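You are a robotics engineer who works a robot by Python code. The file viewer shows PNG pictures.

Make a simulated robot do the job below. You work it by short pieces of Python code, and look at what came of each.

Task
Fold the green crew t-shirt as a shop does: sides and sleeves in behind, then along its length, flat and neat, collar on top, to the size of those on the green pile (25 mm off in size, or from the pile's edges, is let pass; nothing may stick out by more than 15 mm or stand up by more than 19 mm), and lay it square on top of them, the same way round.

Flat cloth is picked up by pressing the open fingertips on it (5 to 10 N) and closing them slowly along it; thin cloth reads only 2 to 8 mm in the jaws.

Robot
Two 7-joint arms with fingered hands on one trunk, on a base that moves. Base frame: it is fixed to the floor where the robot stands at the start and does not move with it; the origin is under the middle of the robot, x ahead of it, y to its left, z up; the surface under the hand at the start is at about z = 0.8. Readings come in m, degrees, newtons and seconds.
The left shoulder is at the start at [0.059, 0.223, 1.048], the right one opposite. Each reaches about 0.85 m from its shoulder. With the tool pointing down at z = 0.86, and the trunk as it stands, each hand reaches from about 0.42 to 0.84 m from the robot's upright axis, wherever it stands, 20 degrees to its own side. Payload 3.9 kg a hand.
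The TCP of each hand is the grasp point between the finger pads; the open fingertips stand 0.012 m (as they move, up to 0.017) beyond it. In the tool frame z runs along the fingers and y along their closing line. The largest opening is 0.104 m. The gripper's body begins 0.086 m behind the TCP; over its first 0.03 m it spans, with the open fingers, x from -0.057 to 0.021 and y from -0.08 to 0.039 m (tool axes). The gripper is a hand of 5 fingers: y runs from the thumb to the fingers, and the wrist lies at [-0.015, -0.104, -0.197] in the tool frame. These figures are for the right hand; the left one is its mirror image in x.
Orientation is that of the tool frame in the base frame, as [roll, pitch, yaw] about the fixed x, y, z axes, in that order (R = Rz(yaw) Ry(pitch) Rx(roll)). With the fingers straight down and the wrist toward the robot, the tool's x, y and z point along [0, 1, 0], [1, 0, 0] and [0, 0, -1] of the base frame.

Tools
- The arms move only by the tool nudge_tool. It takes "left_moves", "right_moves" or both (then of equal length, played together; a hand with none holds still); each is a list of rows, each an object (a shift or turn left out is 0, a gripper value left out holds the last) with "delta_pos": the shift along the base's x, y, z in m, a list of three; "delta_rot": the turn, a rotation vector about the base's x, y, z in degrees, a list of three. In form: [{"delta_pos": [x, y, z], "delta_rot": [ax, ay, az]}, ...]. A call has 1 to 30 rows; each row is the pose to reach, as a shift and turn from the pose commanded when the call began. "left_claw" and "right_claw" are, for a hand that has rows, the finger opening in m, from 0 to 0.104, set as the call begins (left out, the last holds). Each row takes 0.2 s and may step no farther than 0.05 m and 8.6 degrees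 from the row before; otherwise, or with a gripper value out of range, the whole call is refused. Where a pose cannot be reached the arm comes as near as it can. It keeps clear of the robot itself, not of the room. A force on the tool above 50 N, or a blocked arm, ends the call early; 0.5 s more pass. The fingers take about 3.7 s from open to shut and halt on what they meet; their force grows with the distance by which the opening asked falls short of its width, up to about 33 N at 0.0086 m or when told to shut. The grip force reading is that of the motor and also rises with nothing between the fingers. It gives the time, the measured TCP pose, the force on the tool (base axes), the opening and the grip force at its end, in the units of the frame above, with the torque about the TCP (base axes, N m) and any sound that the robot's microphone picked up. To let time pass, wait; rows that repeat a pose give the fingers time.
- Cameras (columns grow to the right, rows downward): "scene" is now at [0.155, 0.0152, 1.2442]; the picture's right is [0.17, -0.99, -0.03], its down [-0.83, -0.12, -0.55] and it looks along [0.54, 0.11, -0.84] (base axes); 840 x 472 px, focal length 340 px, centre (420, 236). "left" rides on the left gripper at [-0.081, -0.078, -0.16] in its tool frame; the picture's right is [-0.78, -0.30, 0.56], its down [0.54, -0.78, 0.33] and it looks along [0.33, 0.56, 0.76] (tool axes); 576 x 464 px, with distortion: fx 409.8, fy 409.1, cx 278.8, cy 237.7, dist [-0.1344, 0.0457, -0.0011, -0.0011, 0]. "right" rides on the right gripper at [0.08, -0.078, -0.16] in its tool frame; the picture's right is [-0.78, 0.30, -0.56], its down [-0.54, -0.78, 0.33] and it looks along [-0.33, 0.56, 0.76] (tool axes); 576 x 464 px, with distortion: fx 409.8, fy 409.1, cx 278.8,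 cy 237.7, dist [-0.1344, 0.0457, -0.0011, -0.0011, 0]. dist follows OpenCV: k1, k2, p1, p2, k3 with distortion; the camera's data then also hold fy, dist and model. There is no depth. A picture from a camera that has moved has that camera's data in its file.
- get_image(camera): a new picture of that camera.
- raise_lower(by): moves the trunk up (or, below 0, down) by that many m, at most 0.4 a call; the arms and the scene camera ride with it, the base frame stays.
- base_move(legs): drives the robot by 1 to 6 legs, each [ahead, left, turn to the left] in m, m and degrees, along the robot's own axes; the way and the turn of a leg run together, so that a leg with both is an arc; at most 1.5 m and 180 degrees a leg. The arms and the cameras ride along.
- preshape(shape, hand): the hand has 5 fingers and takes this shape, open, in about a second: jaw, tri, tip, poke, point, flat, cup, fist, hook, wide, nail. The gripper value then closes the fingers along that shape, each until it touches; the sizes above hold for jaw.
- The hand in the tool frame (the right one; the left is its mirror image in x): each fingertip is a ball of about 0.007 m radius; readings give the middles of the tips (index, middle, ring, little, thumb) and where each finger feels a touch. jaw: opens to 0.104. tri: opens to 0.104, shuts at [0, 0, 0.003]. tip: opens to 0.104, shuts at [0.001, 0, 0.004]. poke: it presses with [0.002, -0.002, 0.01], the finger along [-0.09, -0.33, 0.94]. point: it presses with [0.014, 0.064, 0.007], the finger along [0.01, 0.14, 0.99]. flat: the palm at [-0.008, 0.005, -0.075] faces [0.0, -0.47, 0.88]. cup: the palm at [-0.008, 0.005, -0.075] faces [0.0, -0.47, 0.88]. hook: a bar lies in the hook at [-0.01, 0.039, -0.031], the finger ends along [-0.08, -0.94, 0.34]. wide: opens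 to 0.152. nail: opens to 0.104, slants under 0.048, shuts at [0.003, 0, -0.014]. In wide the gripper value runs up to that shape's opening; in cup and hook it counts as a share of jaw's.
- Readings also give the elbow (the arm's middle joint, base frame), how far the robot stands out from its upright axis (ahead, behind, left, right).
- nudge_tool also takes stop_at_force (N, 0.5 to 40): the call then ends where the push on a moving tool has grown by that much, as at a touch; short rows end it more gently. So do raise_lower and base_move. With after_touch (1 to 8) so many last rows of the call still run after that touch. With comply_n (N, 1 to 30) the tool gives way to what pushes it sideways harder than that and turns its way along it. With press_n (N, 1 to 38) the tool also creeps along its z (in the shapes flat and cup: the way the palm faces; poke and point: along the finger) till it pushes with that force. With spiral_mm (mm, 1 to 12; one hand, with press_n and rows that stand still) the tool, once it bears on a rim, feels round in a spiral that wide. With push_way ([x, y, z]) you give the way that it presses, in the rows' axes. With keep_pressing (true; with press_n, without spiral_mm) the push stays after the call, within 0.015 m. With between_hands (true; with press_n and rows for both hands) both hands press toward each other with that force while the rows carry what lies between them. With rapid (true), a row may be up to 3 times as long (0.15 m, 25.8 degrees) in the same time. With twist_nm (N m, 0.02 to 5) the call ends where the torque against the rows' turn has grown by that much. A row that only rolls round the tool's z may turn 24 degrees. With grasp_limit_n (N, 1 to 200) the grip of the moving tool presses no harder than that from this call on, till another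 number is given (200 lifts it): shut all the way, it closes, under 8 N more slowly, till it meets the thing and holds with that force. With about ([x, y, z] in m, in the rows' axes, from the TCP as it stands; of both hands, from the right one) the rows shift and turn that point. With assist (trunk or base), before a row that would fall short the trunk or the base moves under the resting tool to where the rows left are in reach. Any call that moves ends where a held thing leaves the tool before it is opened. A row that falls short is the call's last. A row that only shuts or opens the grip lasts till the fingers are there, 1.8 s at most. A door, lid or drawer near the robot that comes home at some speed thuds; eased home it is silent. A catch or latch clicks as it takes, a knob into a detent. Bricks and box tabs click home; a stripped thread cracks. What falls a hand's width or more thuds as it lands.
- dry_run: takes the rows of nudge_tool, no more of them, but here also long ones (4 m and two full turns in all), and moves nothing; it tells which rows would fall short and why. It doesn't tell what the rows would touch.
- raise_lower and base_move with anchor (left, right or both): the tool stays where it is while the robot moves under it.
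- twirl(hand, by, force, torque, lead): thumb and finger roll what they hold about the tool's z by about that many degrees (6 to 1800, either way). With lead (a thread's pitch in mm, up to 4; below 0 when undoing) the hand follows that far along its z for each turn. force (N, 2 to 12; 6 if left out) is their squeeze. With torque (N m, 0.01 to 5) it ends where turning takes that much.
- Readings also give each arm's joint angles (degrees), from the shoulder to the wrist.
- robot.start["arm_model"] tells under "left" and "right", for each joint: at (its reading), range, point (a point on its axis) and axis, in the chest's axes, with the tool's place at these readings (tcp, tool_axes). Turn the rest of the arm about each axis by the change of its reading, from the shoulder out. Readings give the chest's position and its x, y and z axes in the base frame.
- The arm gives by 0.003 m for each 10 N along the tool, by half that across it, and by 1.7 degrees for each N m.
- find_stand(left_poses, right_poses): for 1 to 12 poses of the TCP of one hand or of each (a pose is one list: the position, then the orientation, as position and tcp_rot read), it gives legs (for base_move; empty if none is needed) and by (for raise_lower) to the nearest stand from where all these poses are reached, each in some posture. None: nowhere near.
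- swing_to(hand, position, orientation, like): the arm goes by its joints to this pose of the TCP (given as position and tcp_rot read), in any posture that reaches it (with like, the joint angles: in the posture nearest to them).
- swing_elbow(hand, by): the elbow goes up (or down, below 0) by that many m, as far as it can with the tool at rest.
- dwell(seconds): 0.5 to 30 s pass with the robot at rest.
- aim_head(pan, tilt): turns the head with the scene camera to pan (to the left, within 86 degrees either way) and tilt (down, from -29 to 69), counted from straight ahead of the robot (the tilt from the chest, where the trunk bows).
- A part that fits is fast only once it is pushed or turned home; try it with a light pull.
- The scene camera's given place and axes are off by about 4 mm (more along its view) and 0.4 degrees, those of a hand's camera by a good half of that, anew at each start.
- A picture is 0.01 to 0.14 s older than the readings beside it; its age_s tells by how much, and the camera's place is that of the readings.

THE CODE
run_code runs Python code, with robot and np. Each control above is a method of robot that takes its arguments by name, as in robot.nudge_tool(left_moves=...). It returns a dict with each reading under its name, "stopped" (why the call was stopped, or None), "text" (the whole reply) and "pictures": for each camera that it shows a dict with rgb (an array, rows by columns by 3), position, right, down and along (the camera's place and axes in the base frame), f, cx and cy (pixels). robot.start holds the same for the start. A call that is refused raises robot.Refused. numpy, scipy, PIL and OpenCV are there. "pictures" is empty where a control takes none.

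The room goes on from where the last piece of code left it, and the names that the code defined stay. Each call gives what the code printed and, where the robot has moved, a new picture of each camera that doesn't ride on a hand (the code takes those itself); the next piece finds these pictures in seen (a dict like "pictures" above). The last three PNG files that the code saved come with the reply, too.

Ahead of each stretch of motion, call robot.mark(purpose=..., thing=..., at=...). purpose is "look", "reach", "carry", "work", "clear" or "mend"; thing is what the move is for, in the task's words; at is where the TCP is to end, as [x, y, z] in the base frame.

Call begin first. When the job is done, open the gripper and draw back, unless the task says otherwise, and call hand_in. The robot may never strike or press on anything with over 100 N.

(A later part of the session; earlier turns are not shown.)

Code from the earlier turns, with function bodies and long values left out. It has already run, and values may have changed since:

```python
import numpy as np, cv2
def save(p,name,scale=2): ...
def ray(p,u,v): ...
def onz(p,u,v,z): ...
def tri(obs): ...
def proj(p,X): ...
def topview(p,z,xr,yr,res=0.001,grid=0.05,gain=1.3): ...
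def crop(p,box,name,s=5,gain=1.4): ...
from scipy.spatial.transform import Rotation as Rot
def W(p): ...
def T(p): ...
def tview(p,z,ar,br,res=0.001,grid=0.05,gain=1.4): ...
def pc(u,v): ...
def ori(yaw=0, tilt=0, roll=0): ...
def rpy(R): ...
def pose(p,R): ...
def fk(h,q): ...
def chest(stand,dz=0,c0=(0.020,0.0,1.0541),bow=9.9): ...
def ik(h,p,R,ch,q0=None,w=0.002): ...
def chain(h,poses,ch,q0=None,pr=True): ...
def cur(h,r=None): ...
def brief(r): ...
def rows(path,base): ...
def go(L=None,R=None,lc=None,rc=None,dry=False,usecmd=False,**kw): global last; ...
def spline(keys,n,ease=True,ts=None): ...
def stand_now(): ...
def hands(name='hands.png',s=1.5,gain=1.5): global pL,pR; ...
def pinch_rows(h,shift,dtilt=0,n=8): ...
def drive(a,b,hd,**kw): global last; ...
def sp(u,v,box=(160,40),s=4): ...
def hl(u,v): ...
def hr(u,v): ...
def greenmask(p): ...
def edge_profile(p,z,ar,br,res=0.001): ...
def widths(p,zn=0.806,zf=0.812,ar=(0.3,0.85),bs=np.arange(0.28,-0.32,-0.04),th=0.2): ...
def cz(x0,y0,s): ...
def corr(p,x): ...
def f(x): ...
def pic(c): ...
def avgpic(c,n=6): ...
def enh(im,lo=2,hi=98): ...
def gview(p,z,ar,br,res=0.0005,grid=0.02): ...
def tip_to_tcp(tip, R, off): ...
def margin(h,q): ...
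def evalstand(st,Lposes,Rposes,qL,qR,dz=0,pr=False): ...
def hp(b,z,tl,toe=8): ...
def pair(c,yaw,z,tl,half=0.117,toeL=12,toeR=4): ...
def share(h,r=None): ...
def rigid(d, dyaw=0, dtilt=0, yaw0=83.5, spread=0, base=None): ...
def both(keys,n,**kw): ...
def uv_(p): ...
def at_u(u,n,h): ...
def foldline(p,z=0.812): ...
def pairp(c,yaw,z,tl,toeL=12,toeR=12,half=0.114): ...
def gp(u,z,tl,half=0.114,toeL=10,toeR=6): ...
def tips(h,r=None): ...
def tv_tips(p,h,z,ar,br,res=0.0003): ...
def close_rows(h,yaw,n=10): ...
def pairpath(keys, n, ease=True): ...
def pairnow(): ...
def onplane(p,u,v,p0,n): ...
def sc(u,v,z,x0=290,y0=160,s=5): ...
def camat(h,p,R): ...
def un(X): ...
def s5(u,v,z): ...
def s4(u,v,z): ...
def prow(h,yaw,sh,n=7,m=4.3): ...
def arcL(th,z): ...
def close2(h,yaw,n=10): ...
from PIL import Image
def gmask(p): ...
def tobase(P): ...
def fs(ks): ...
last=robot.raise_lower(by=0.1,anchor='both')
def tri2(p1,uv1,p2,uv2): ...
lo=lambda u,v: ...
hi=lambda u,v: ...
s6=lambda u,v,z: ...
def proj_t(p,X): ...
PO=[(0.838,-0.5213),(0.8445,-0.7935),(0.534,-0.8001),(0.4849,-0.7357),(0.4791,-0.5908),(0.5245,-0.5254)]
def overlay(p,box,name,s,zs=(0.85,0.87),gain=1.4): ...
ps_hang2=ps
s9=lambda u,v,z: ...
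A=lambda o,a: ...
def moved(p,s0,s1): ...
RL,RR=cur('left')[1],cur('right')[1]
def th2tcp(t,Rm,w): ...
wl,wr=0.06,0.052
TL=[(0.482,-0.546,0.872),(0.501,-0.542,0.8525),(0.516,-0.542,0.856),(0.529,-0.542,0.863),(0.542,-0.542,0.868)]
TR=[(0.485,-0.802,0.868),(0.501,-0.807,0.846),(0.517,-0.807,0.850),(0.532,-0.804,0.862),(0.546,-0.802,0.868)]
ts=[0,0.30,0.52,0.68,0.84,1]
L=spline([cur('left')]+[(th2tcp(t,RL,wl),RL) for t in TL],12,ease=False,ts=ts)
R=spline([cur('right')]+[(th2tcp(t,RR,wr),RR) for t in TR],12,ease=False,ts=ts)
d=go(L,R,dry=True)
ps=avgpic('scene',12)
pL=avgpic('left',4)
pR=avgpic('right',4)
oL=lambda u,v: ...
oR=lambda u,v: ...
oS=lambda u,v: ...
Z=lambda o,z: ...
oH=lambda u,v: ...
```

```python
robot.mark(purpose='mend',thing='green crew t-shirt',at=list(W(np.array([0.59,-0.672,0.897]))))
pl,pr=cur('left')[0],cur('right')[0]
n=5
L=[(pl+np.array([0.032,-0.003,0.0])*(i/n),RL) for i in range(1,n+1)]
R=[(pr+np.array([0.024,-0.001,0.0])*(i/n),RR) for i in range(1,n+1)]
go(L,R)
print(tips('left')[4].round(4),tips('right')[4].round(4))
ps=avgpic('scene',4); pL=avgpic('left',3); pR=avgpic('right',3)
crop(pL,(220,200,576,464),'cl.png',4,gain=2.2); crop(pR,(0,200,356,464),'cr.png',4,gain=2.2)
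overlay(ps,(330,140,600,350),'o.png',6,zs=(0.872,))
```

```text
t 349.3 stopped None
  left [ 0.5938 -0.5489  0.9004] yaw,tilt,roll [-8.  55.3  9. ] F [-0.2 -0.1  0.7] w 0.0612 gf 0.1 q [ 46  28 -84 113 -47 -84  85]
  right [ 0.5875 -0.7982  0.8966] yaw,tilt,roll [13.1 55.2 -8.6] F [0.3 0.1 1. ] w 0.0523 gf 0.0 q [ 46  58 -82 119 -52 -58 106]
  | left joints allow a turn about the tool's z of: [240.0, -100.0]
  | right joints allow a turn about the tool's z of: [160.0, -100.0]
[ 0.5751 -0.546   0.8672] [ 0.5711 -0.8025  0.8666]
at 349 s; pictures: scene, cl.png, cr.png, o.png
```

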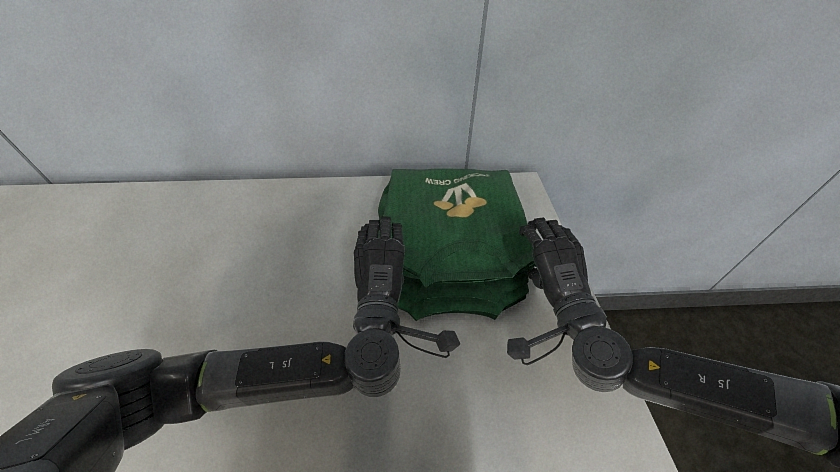

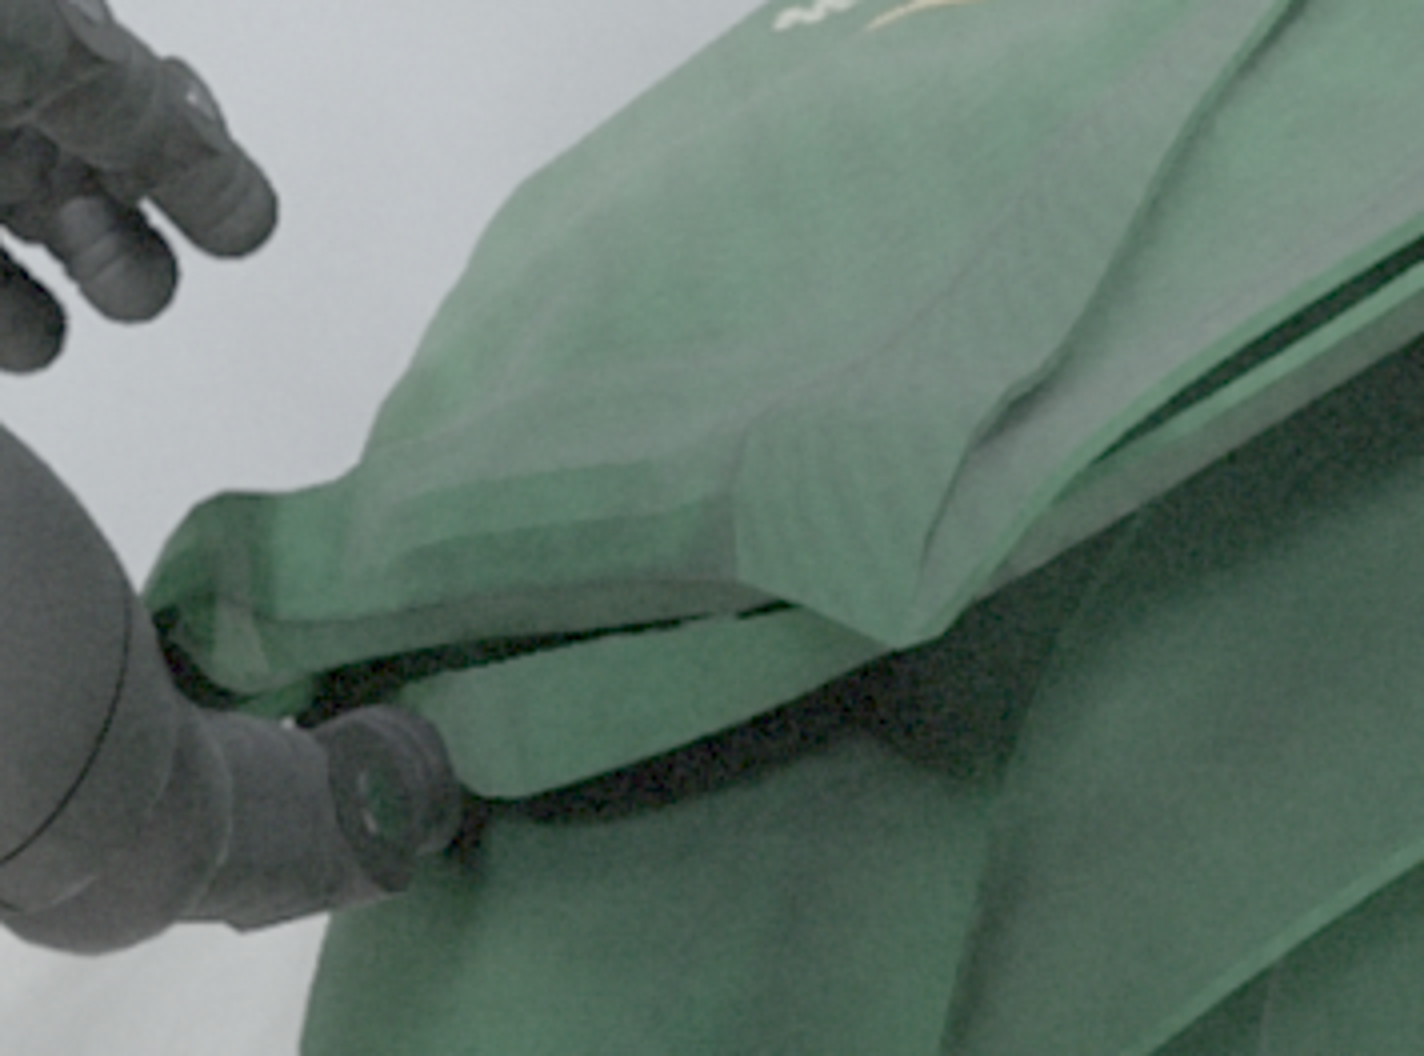

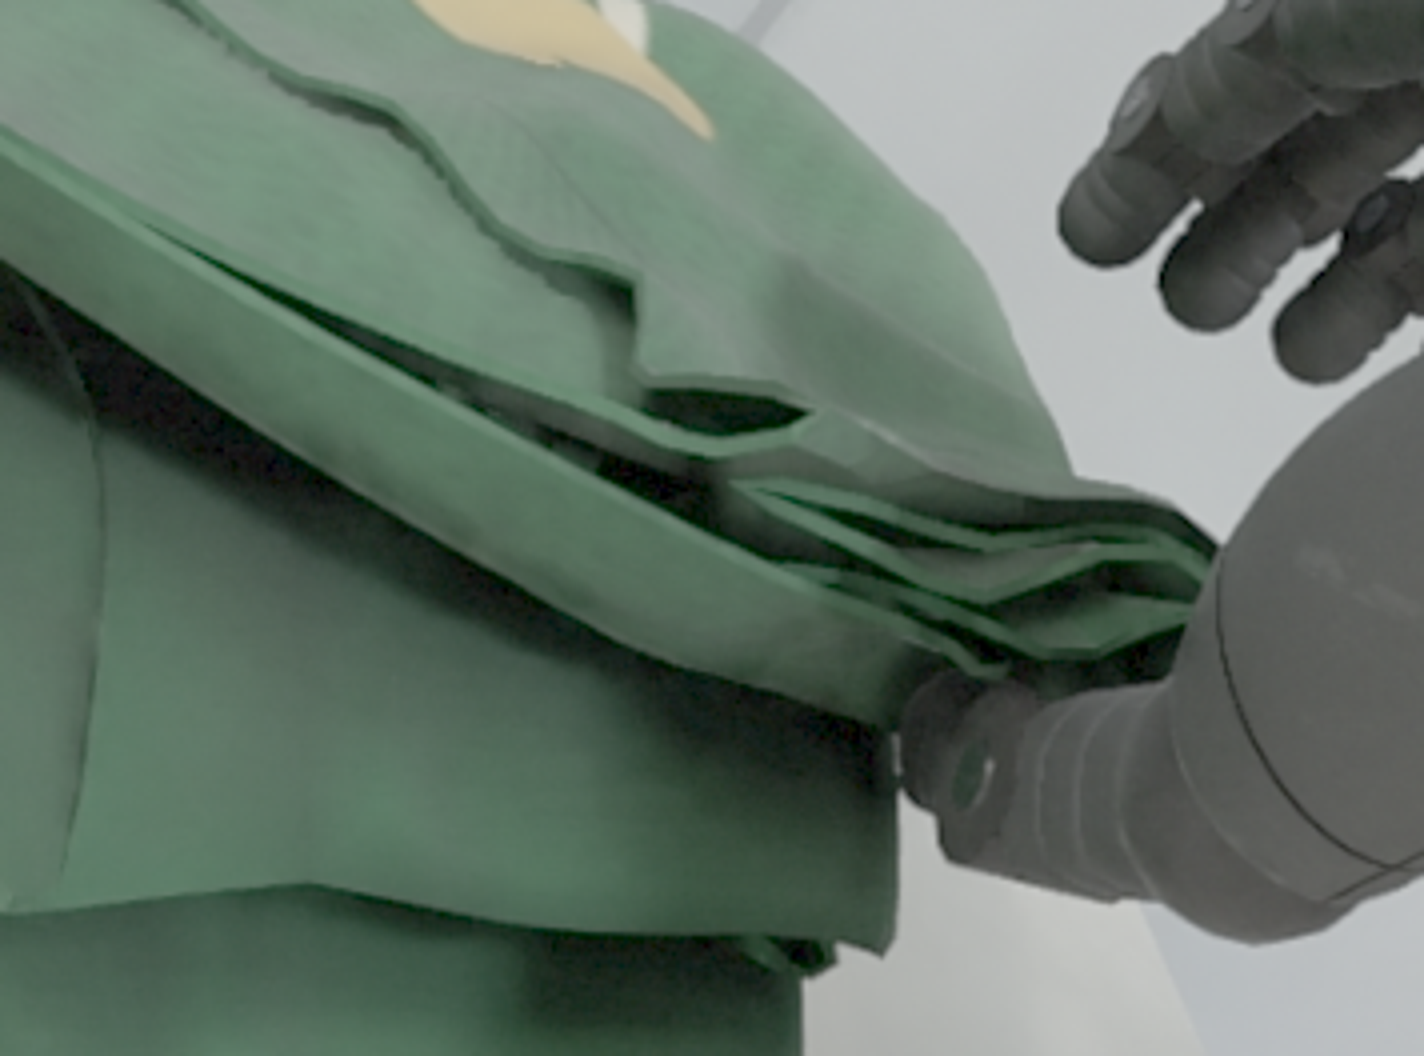

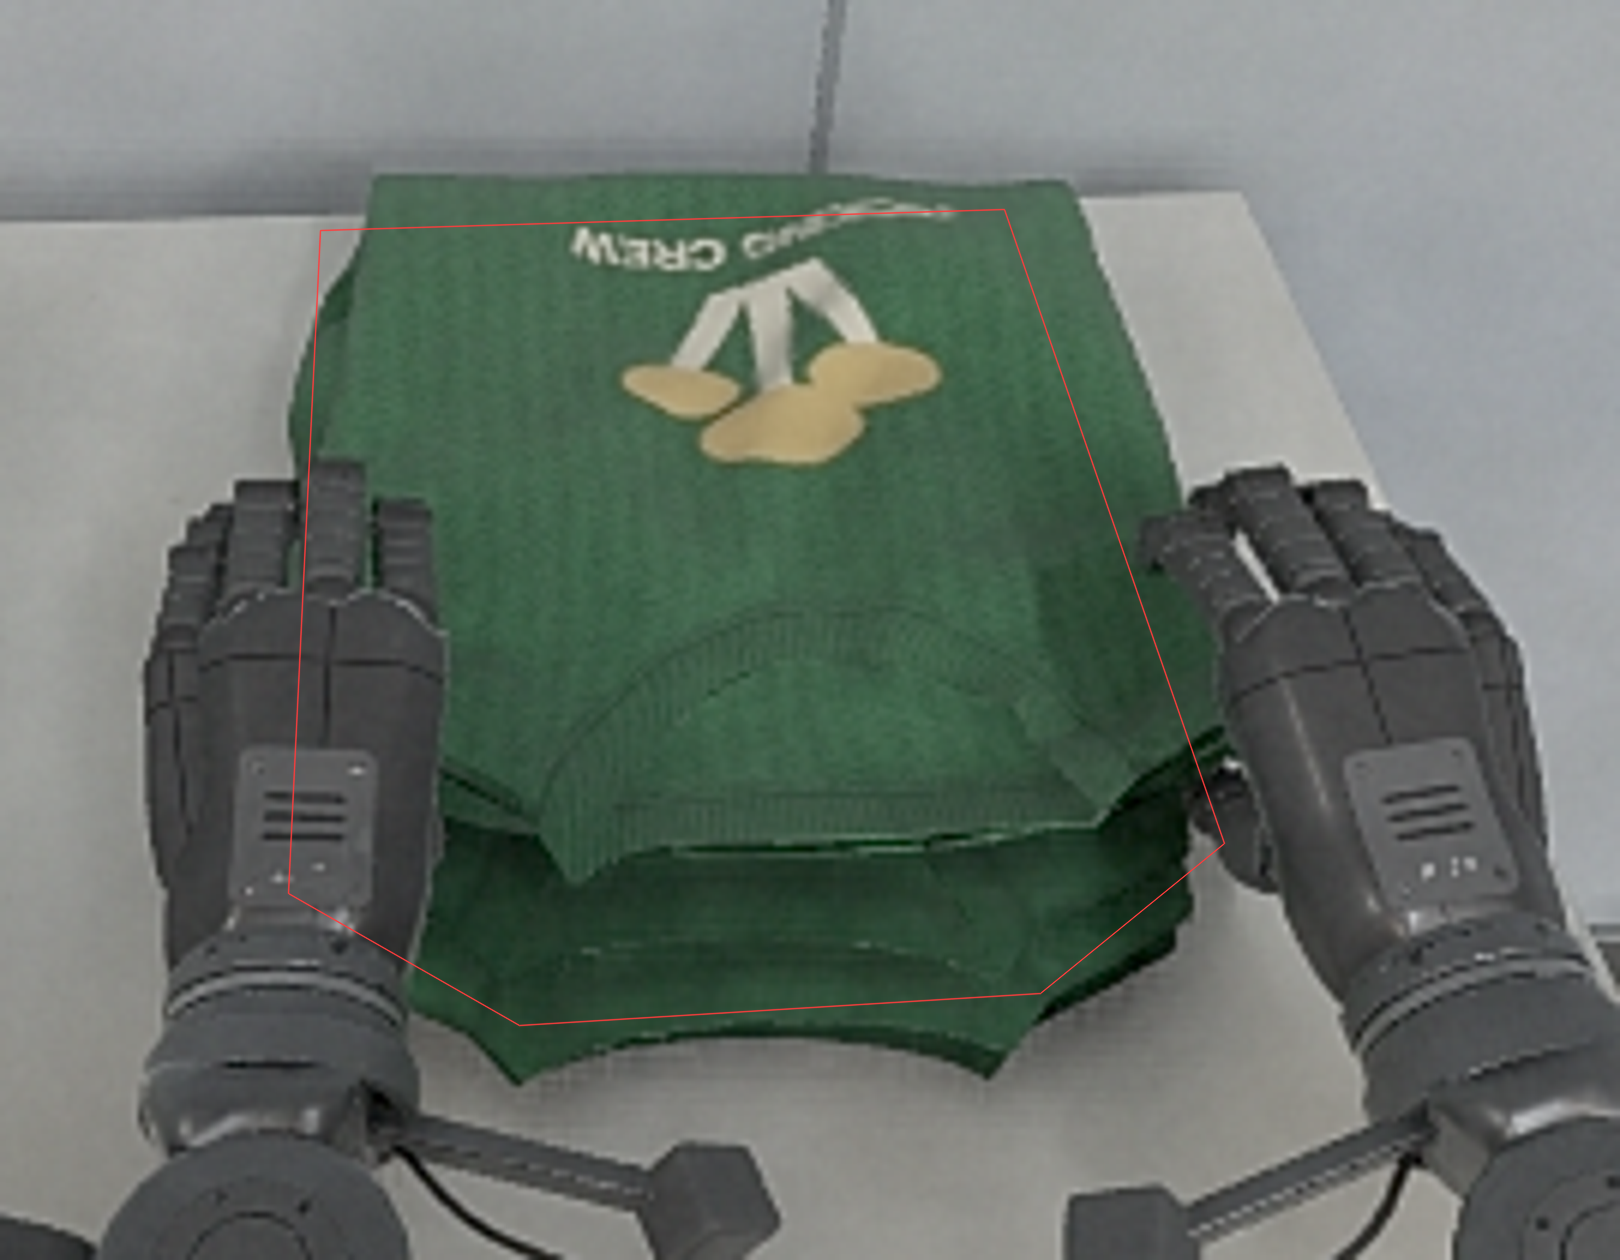

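```python
robot.mark(purpose='mend',thing='green crew t-shirt',at=list(W(np.array([0.58,-0.672,0.89]))))
P={}
for h,Rm in (('left',RL),('right',RR)):
    p=cur(h)[0]; th=tips(h)[4]
    q=th2tcp(th+np.array([0.002,0,0.008]),Rm,0.005)
    P[h]=[(p+(q-p)*min(1,i/12),Rm) for i in range(1,15)]
    print(h,q.round(4))
go(P['left'],P['right'],lc=0.0,rc=0.0)
print(last['left_fingertips'],last['right_fingertips'])
ps=avgpic('scene',4); pL=avgpic('left',3); pR=avgpic('right',3)
crop(pL,(220,160,576,464),'cl.png',4,gain=2.2); crop(pR,(0,160,356,464),'cr.png',4,gain=2.2)
overlay(ps,(330,140,600,350),'o.png',6,zs=(0.872,))
```

```text
left [ 0.5806 -0.547   0.8852]
right [ 0.5764 -0.8013  0.8846]
t 352.3 stopped None
  left [ 0.5808 -0.5462  0.8849] yaw,tilt,roll [-8.  55.4  9. ] F [ 0.1 -0.   1. ] w 0.0 gf 33.5 q [ 44  28 -85 113 -50 -85  87]
  right [ 0.5762 -0.8013  0.8851] yaw,tilt,roll [13.2 55.7 -8.7] F [ 0.7 -0.   0.9] w 0.0 gf 33.1 q [ 43  59 -82 118 -56 -59 108]
  | left joints allow a turn about the tool's z of: [240.0, -110.0]
  | right joints allow a turn about the tool's z of: [160.0, -100.0]
[[-0.0058, 0.0055, 0.0053], [0.0061, 0.0058, 0.0044], [0.0263, 0.0003, 0.0003], [0.0412, 0.0024, -0.0109], [-0.0012, -0.0099, 0.0037]] [[0.0056, 0.0063, 0.0048], [-0.0066, 0.0073, 0.0055], [-0.0275, -0.0001, -0.0002], [-0.0429, 0.001, -0.0122], [0.0007, -0.0108, 0.0047]]
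at 356 s; pictures: scene, cl.png, cr.png, o.png
```

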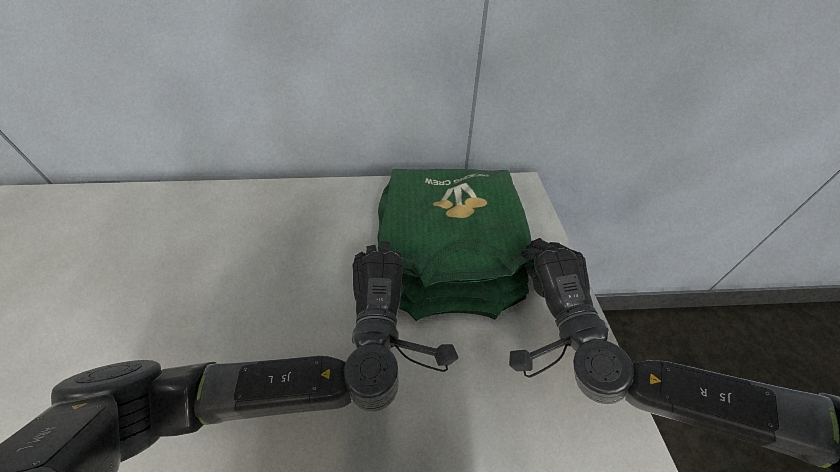

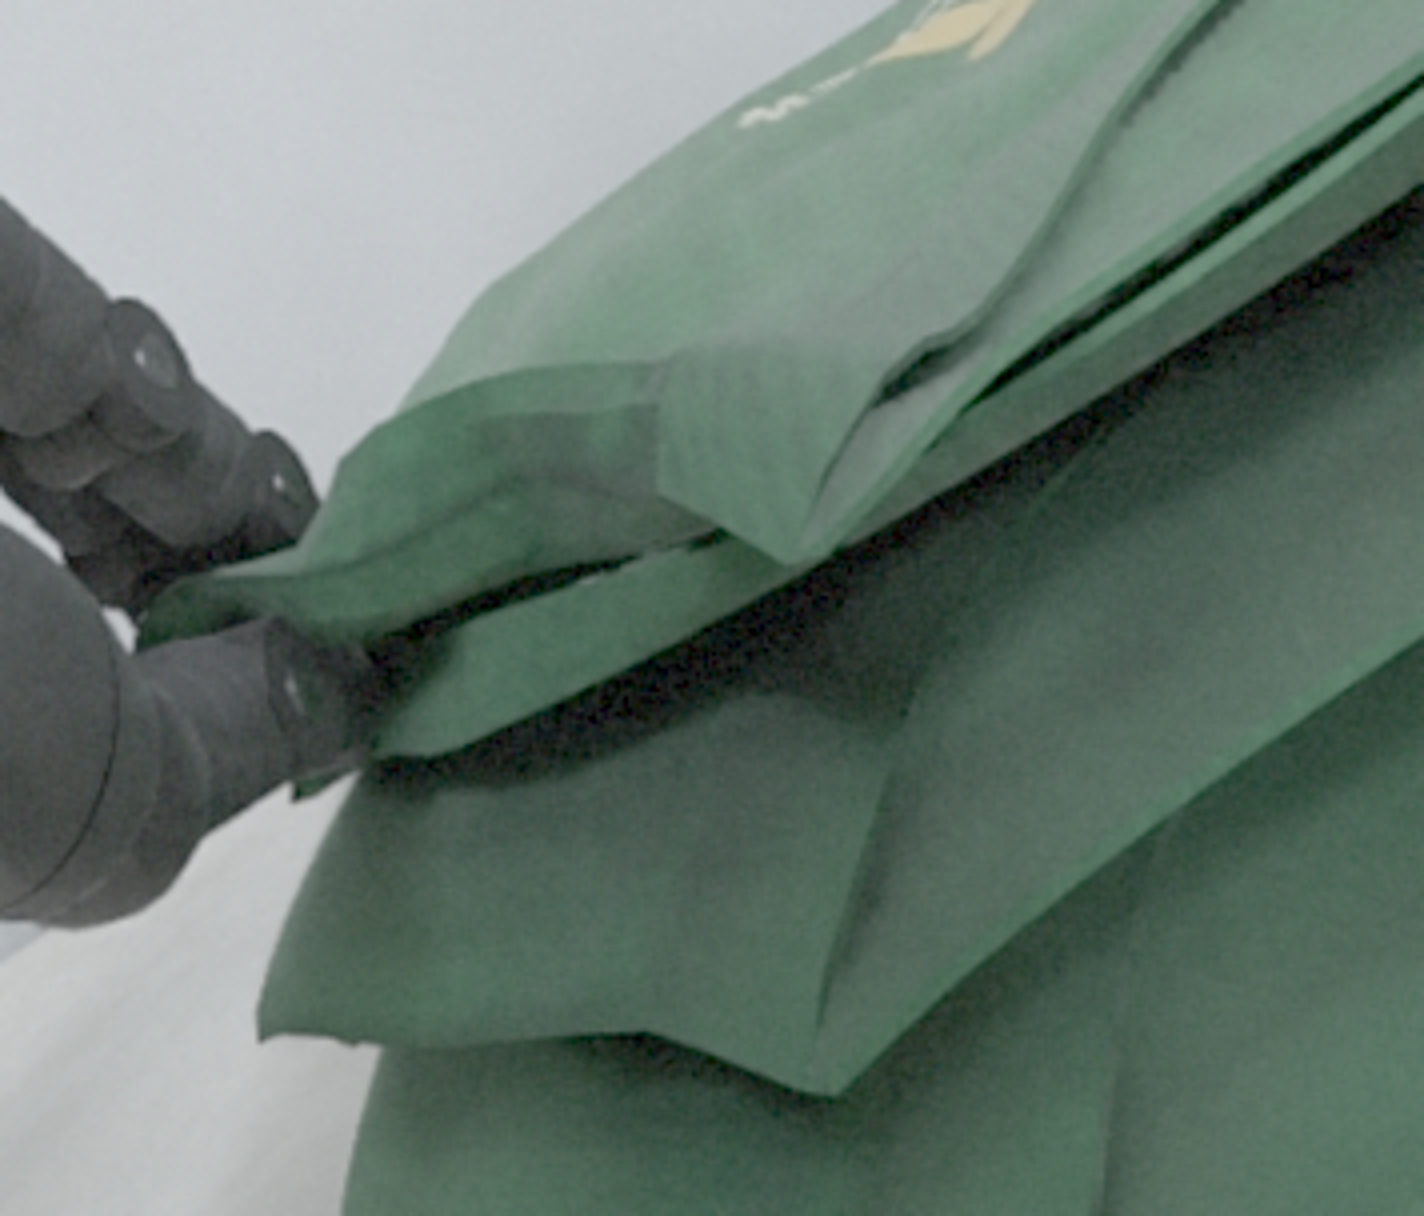

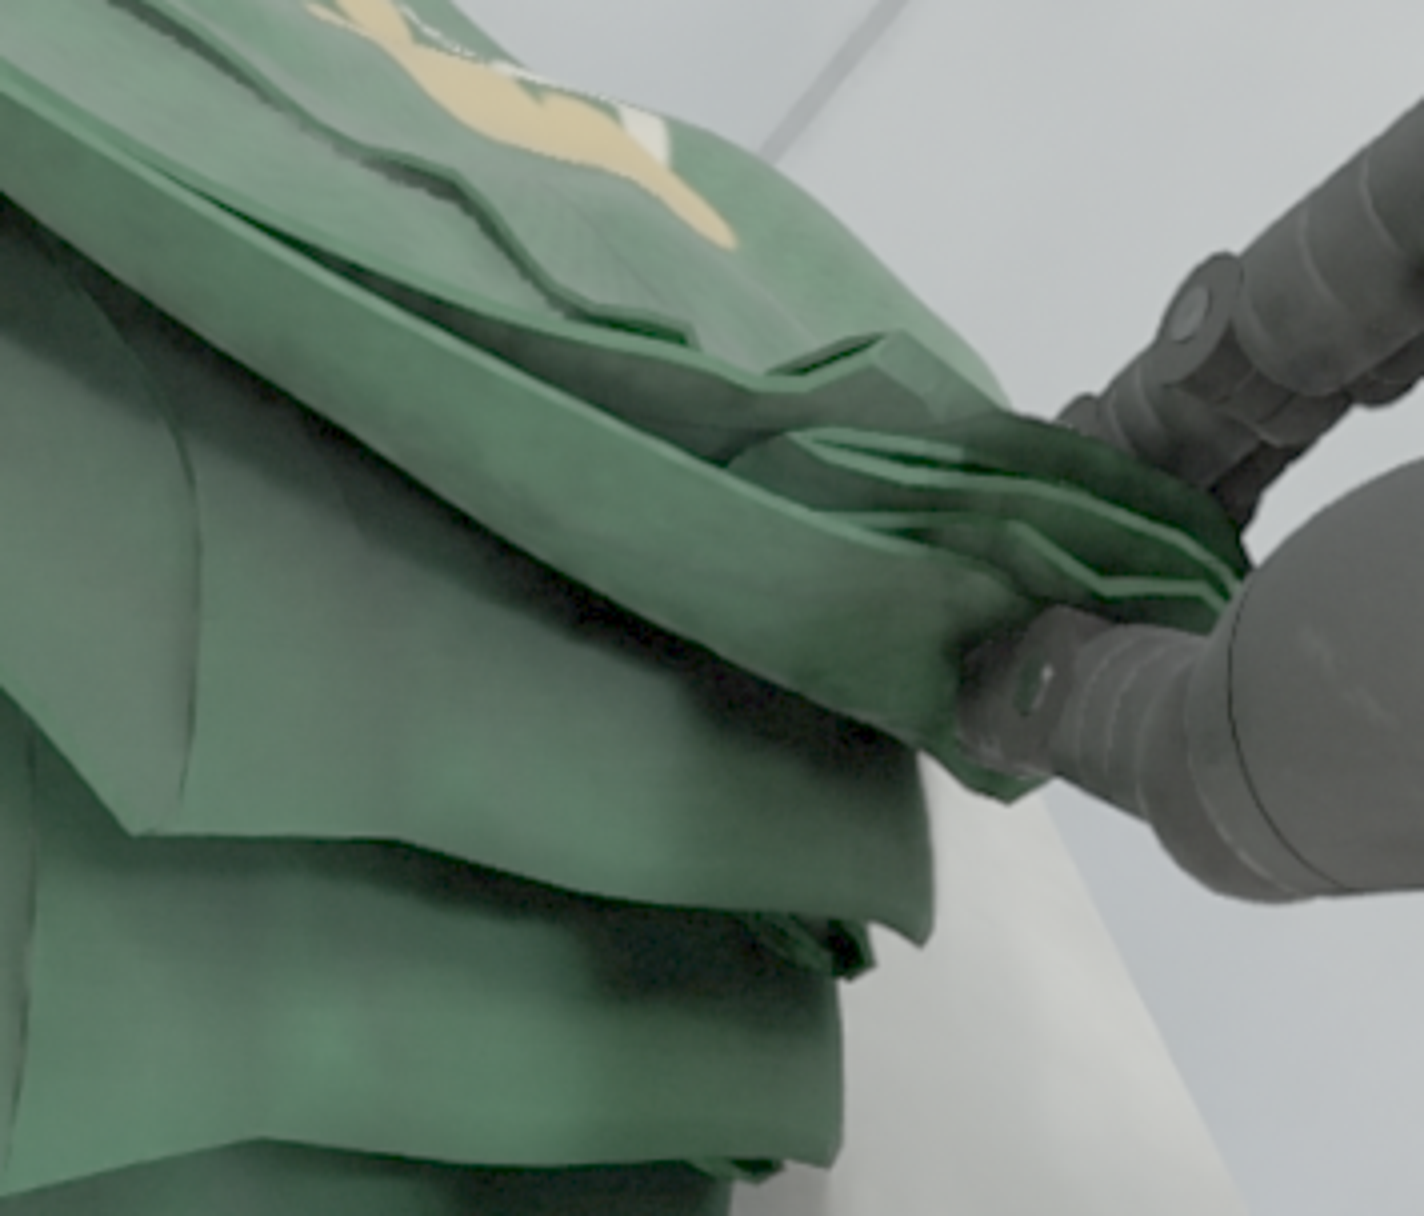

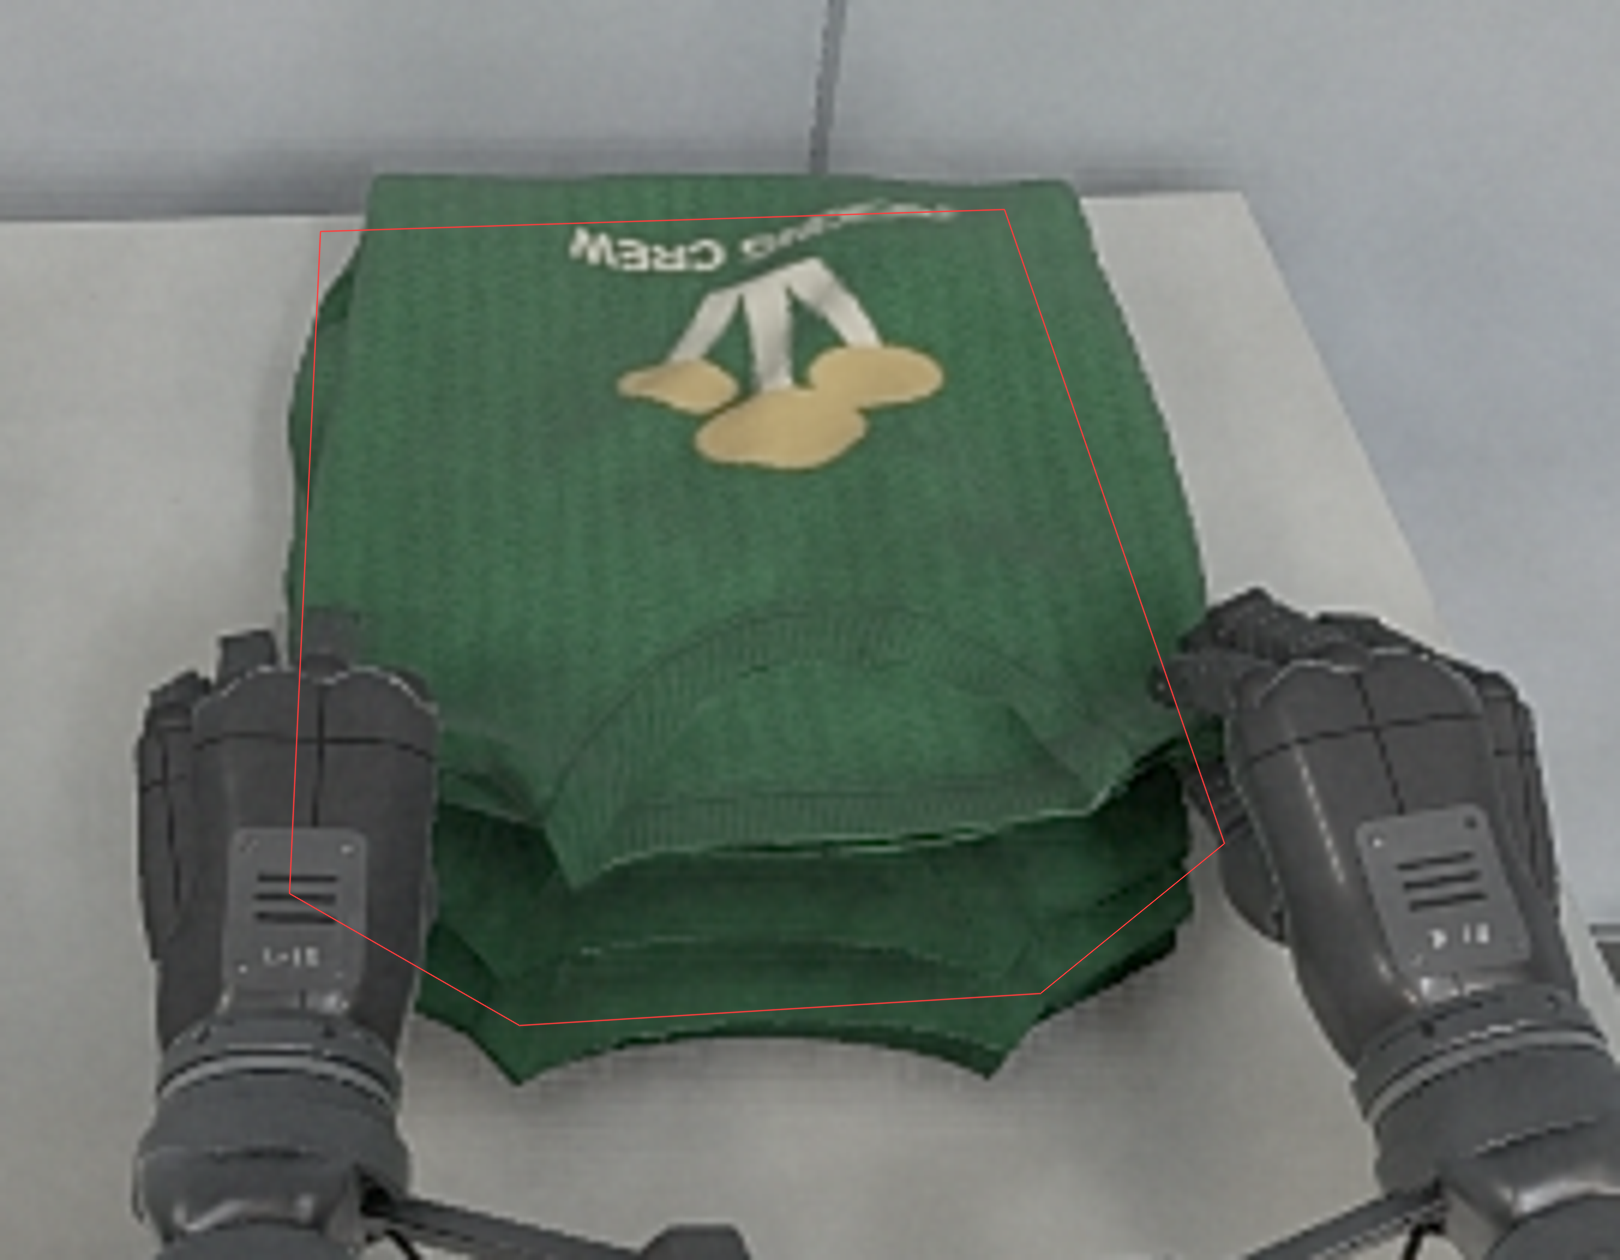

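```python
robot.mark(purpose='mend',thing='green crew t-shirt',at=list(W(np.array([0.557,-0.662,0.886]))))
pl,pr=cur('left')[0],cur('right')[0]
L=spline([(pl,RL),(np.array([0.580,-0.541,0.912]),RL),(np.array([0.577,-0.531,0.922]),RL),(np.array([0.567,-0.531,0.903]),RL),(np.array([0.563,-0.534,0.885]),RL)],10)
R=spline([(pr,RR),(np.array([0.573,-0.796,0.912]),RR),(np.array([0.567,-0.785,0.922]),RR),(np.array([0.555,-0.785,0.903]),RR),(np.array([0.551,-0.788,0.885]),RR)],10)
go(L,R)
ps=avgpic('scene',6); pL=avgpic('left',3); pR=avgpic('right',3)
crop(pL,(220,100,576,464),'cl.png',3,gain=2.2); crop(pR,(0,100,356,464),'cr.png',3,gain=2.2)
Image.fromarray(np.hstack([np.array(Image.open('cl.png')),np.array(Image.open('cr.png'))])).save('clr.png')
import os; os.remove('cl.png'); os.remove('cr.png')
PO0=list(PO)
def rig(P,c,th,d):
    Rz=Rot.from_euler('z',th,degrees=True).as_matrix()[:2,:2]; return [tuple(Rz@(np.array(p)-c)+c+d) for p in P]
PO=rig(PO0,np.array([0.4885,-0.663]),-3.9,np.array([0.022,0.004]))
overlay(ps,(330,140,600,350),'o.png',6,zs=(0.872,))
```

```text
t 358.4 stopped None
  left [ 0.5631 -0.5341  0.8852] yaw,tilt,roll [-7.9 55.4  8.8] F [0.5 0.2 1.1] w 0.0 gf 33.2 q [ 43  31 -87 116 -51 -87  87]
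  right [ 0.5512 -0.7877  0.885 ] yaw,tilt,roll [13.6 55.2 -9.3] F [ 1.2 -0.3  1.4] w 0.0 gf 32.8 q [ 42  59 -84 123 -56 -63 105]
  | left joints allow a turn about the tool's z of: [240.0, -100.0]
  | right joints allow a turn about the tool's z of: [150.0, -100.0]
at 360 s; pictures: scene, o.png
```

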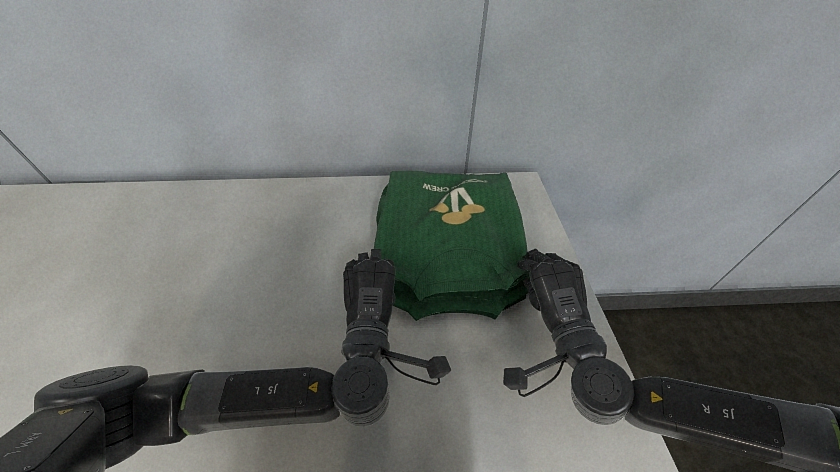

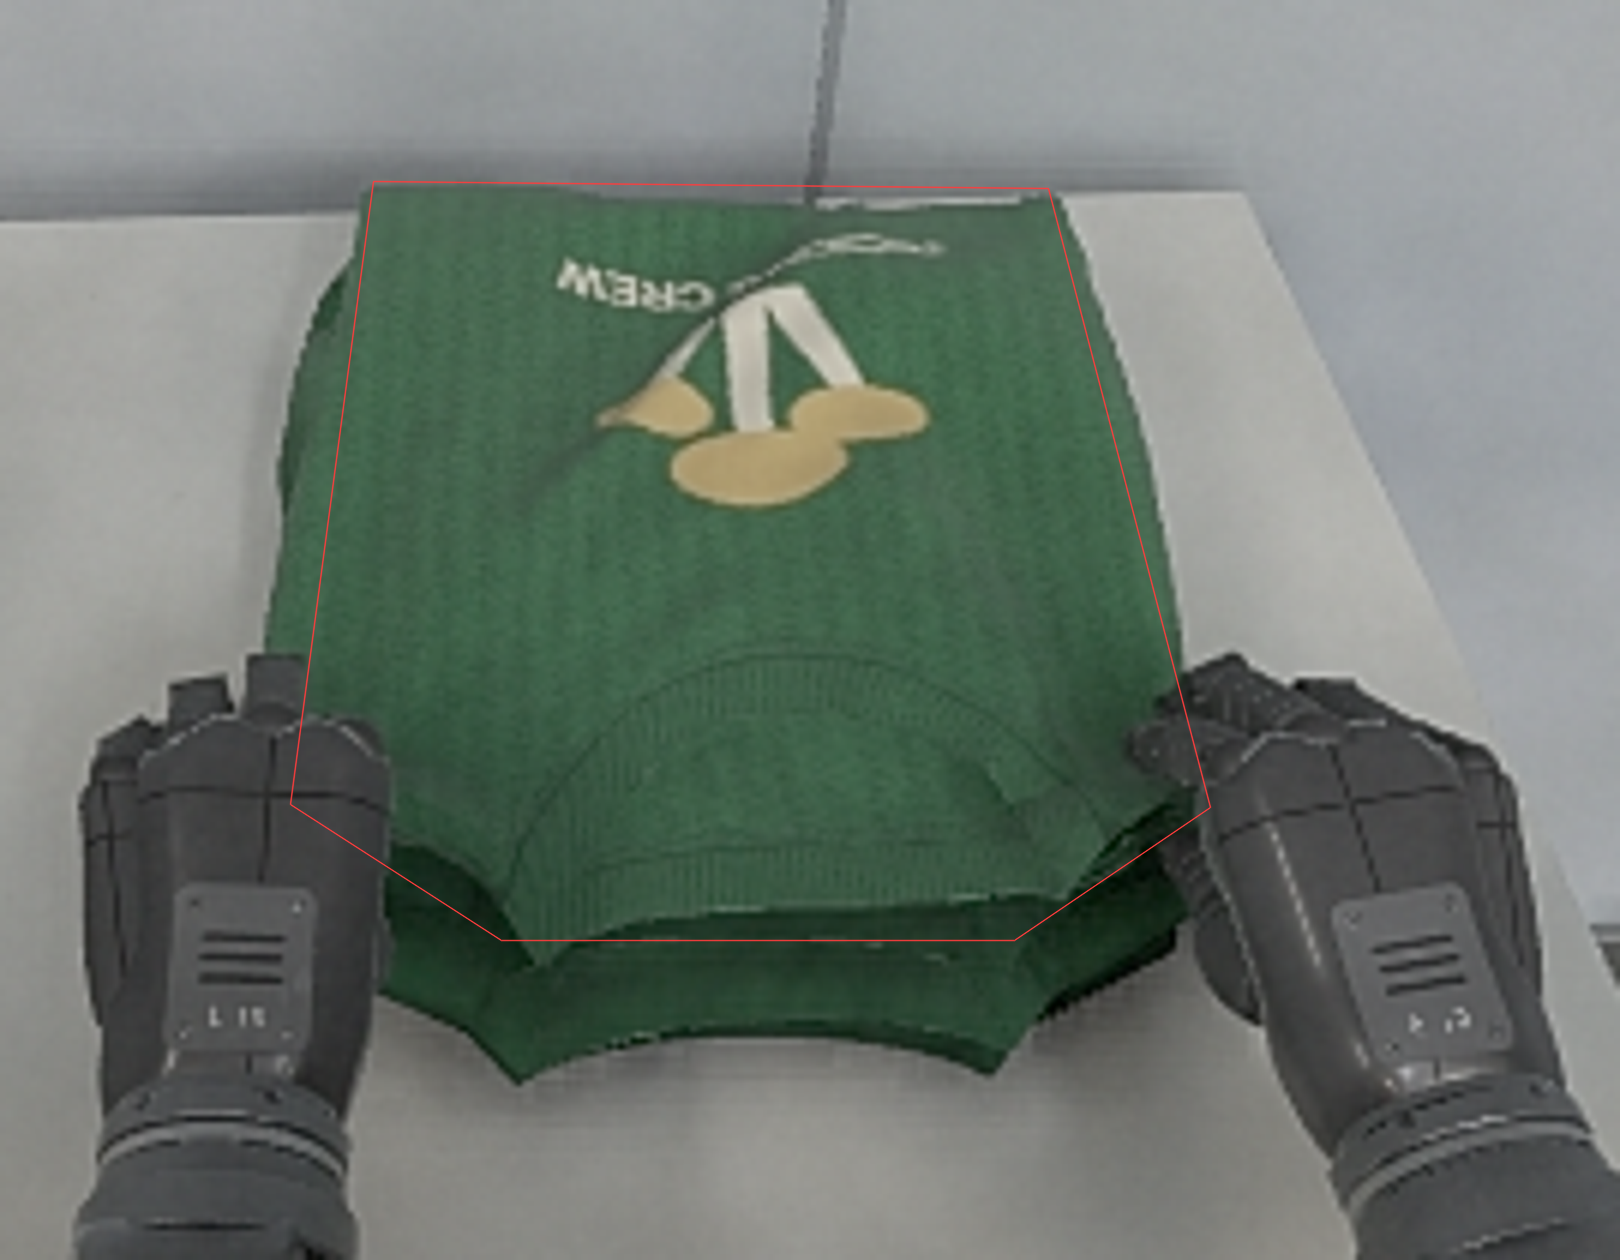

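```python
pL=avgpic('left',3); pR=avgpic('right',3)
crop(pL,(220,60,576,464),'cl.png',3,gain=2.0); crop(pR,(0,60,356,464),'cr.png',3,gain=2.0)
crop(ps,(365,160,540,275),'cs.png',9,gain=1.7)
```

```text
at 360 s; pictures: cl.png, cr.png, cs.png
```

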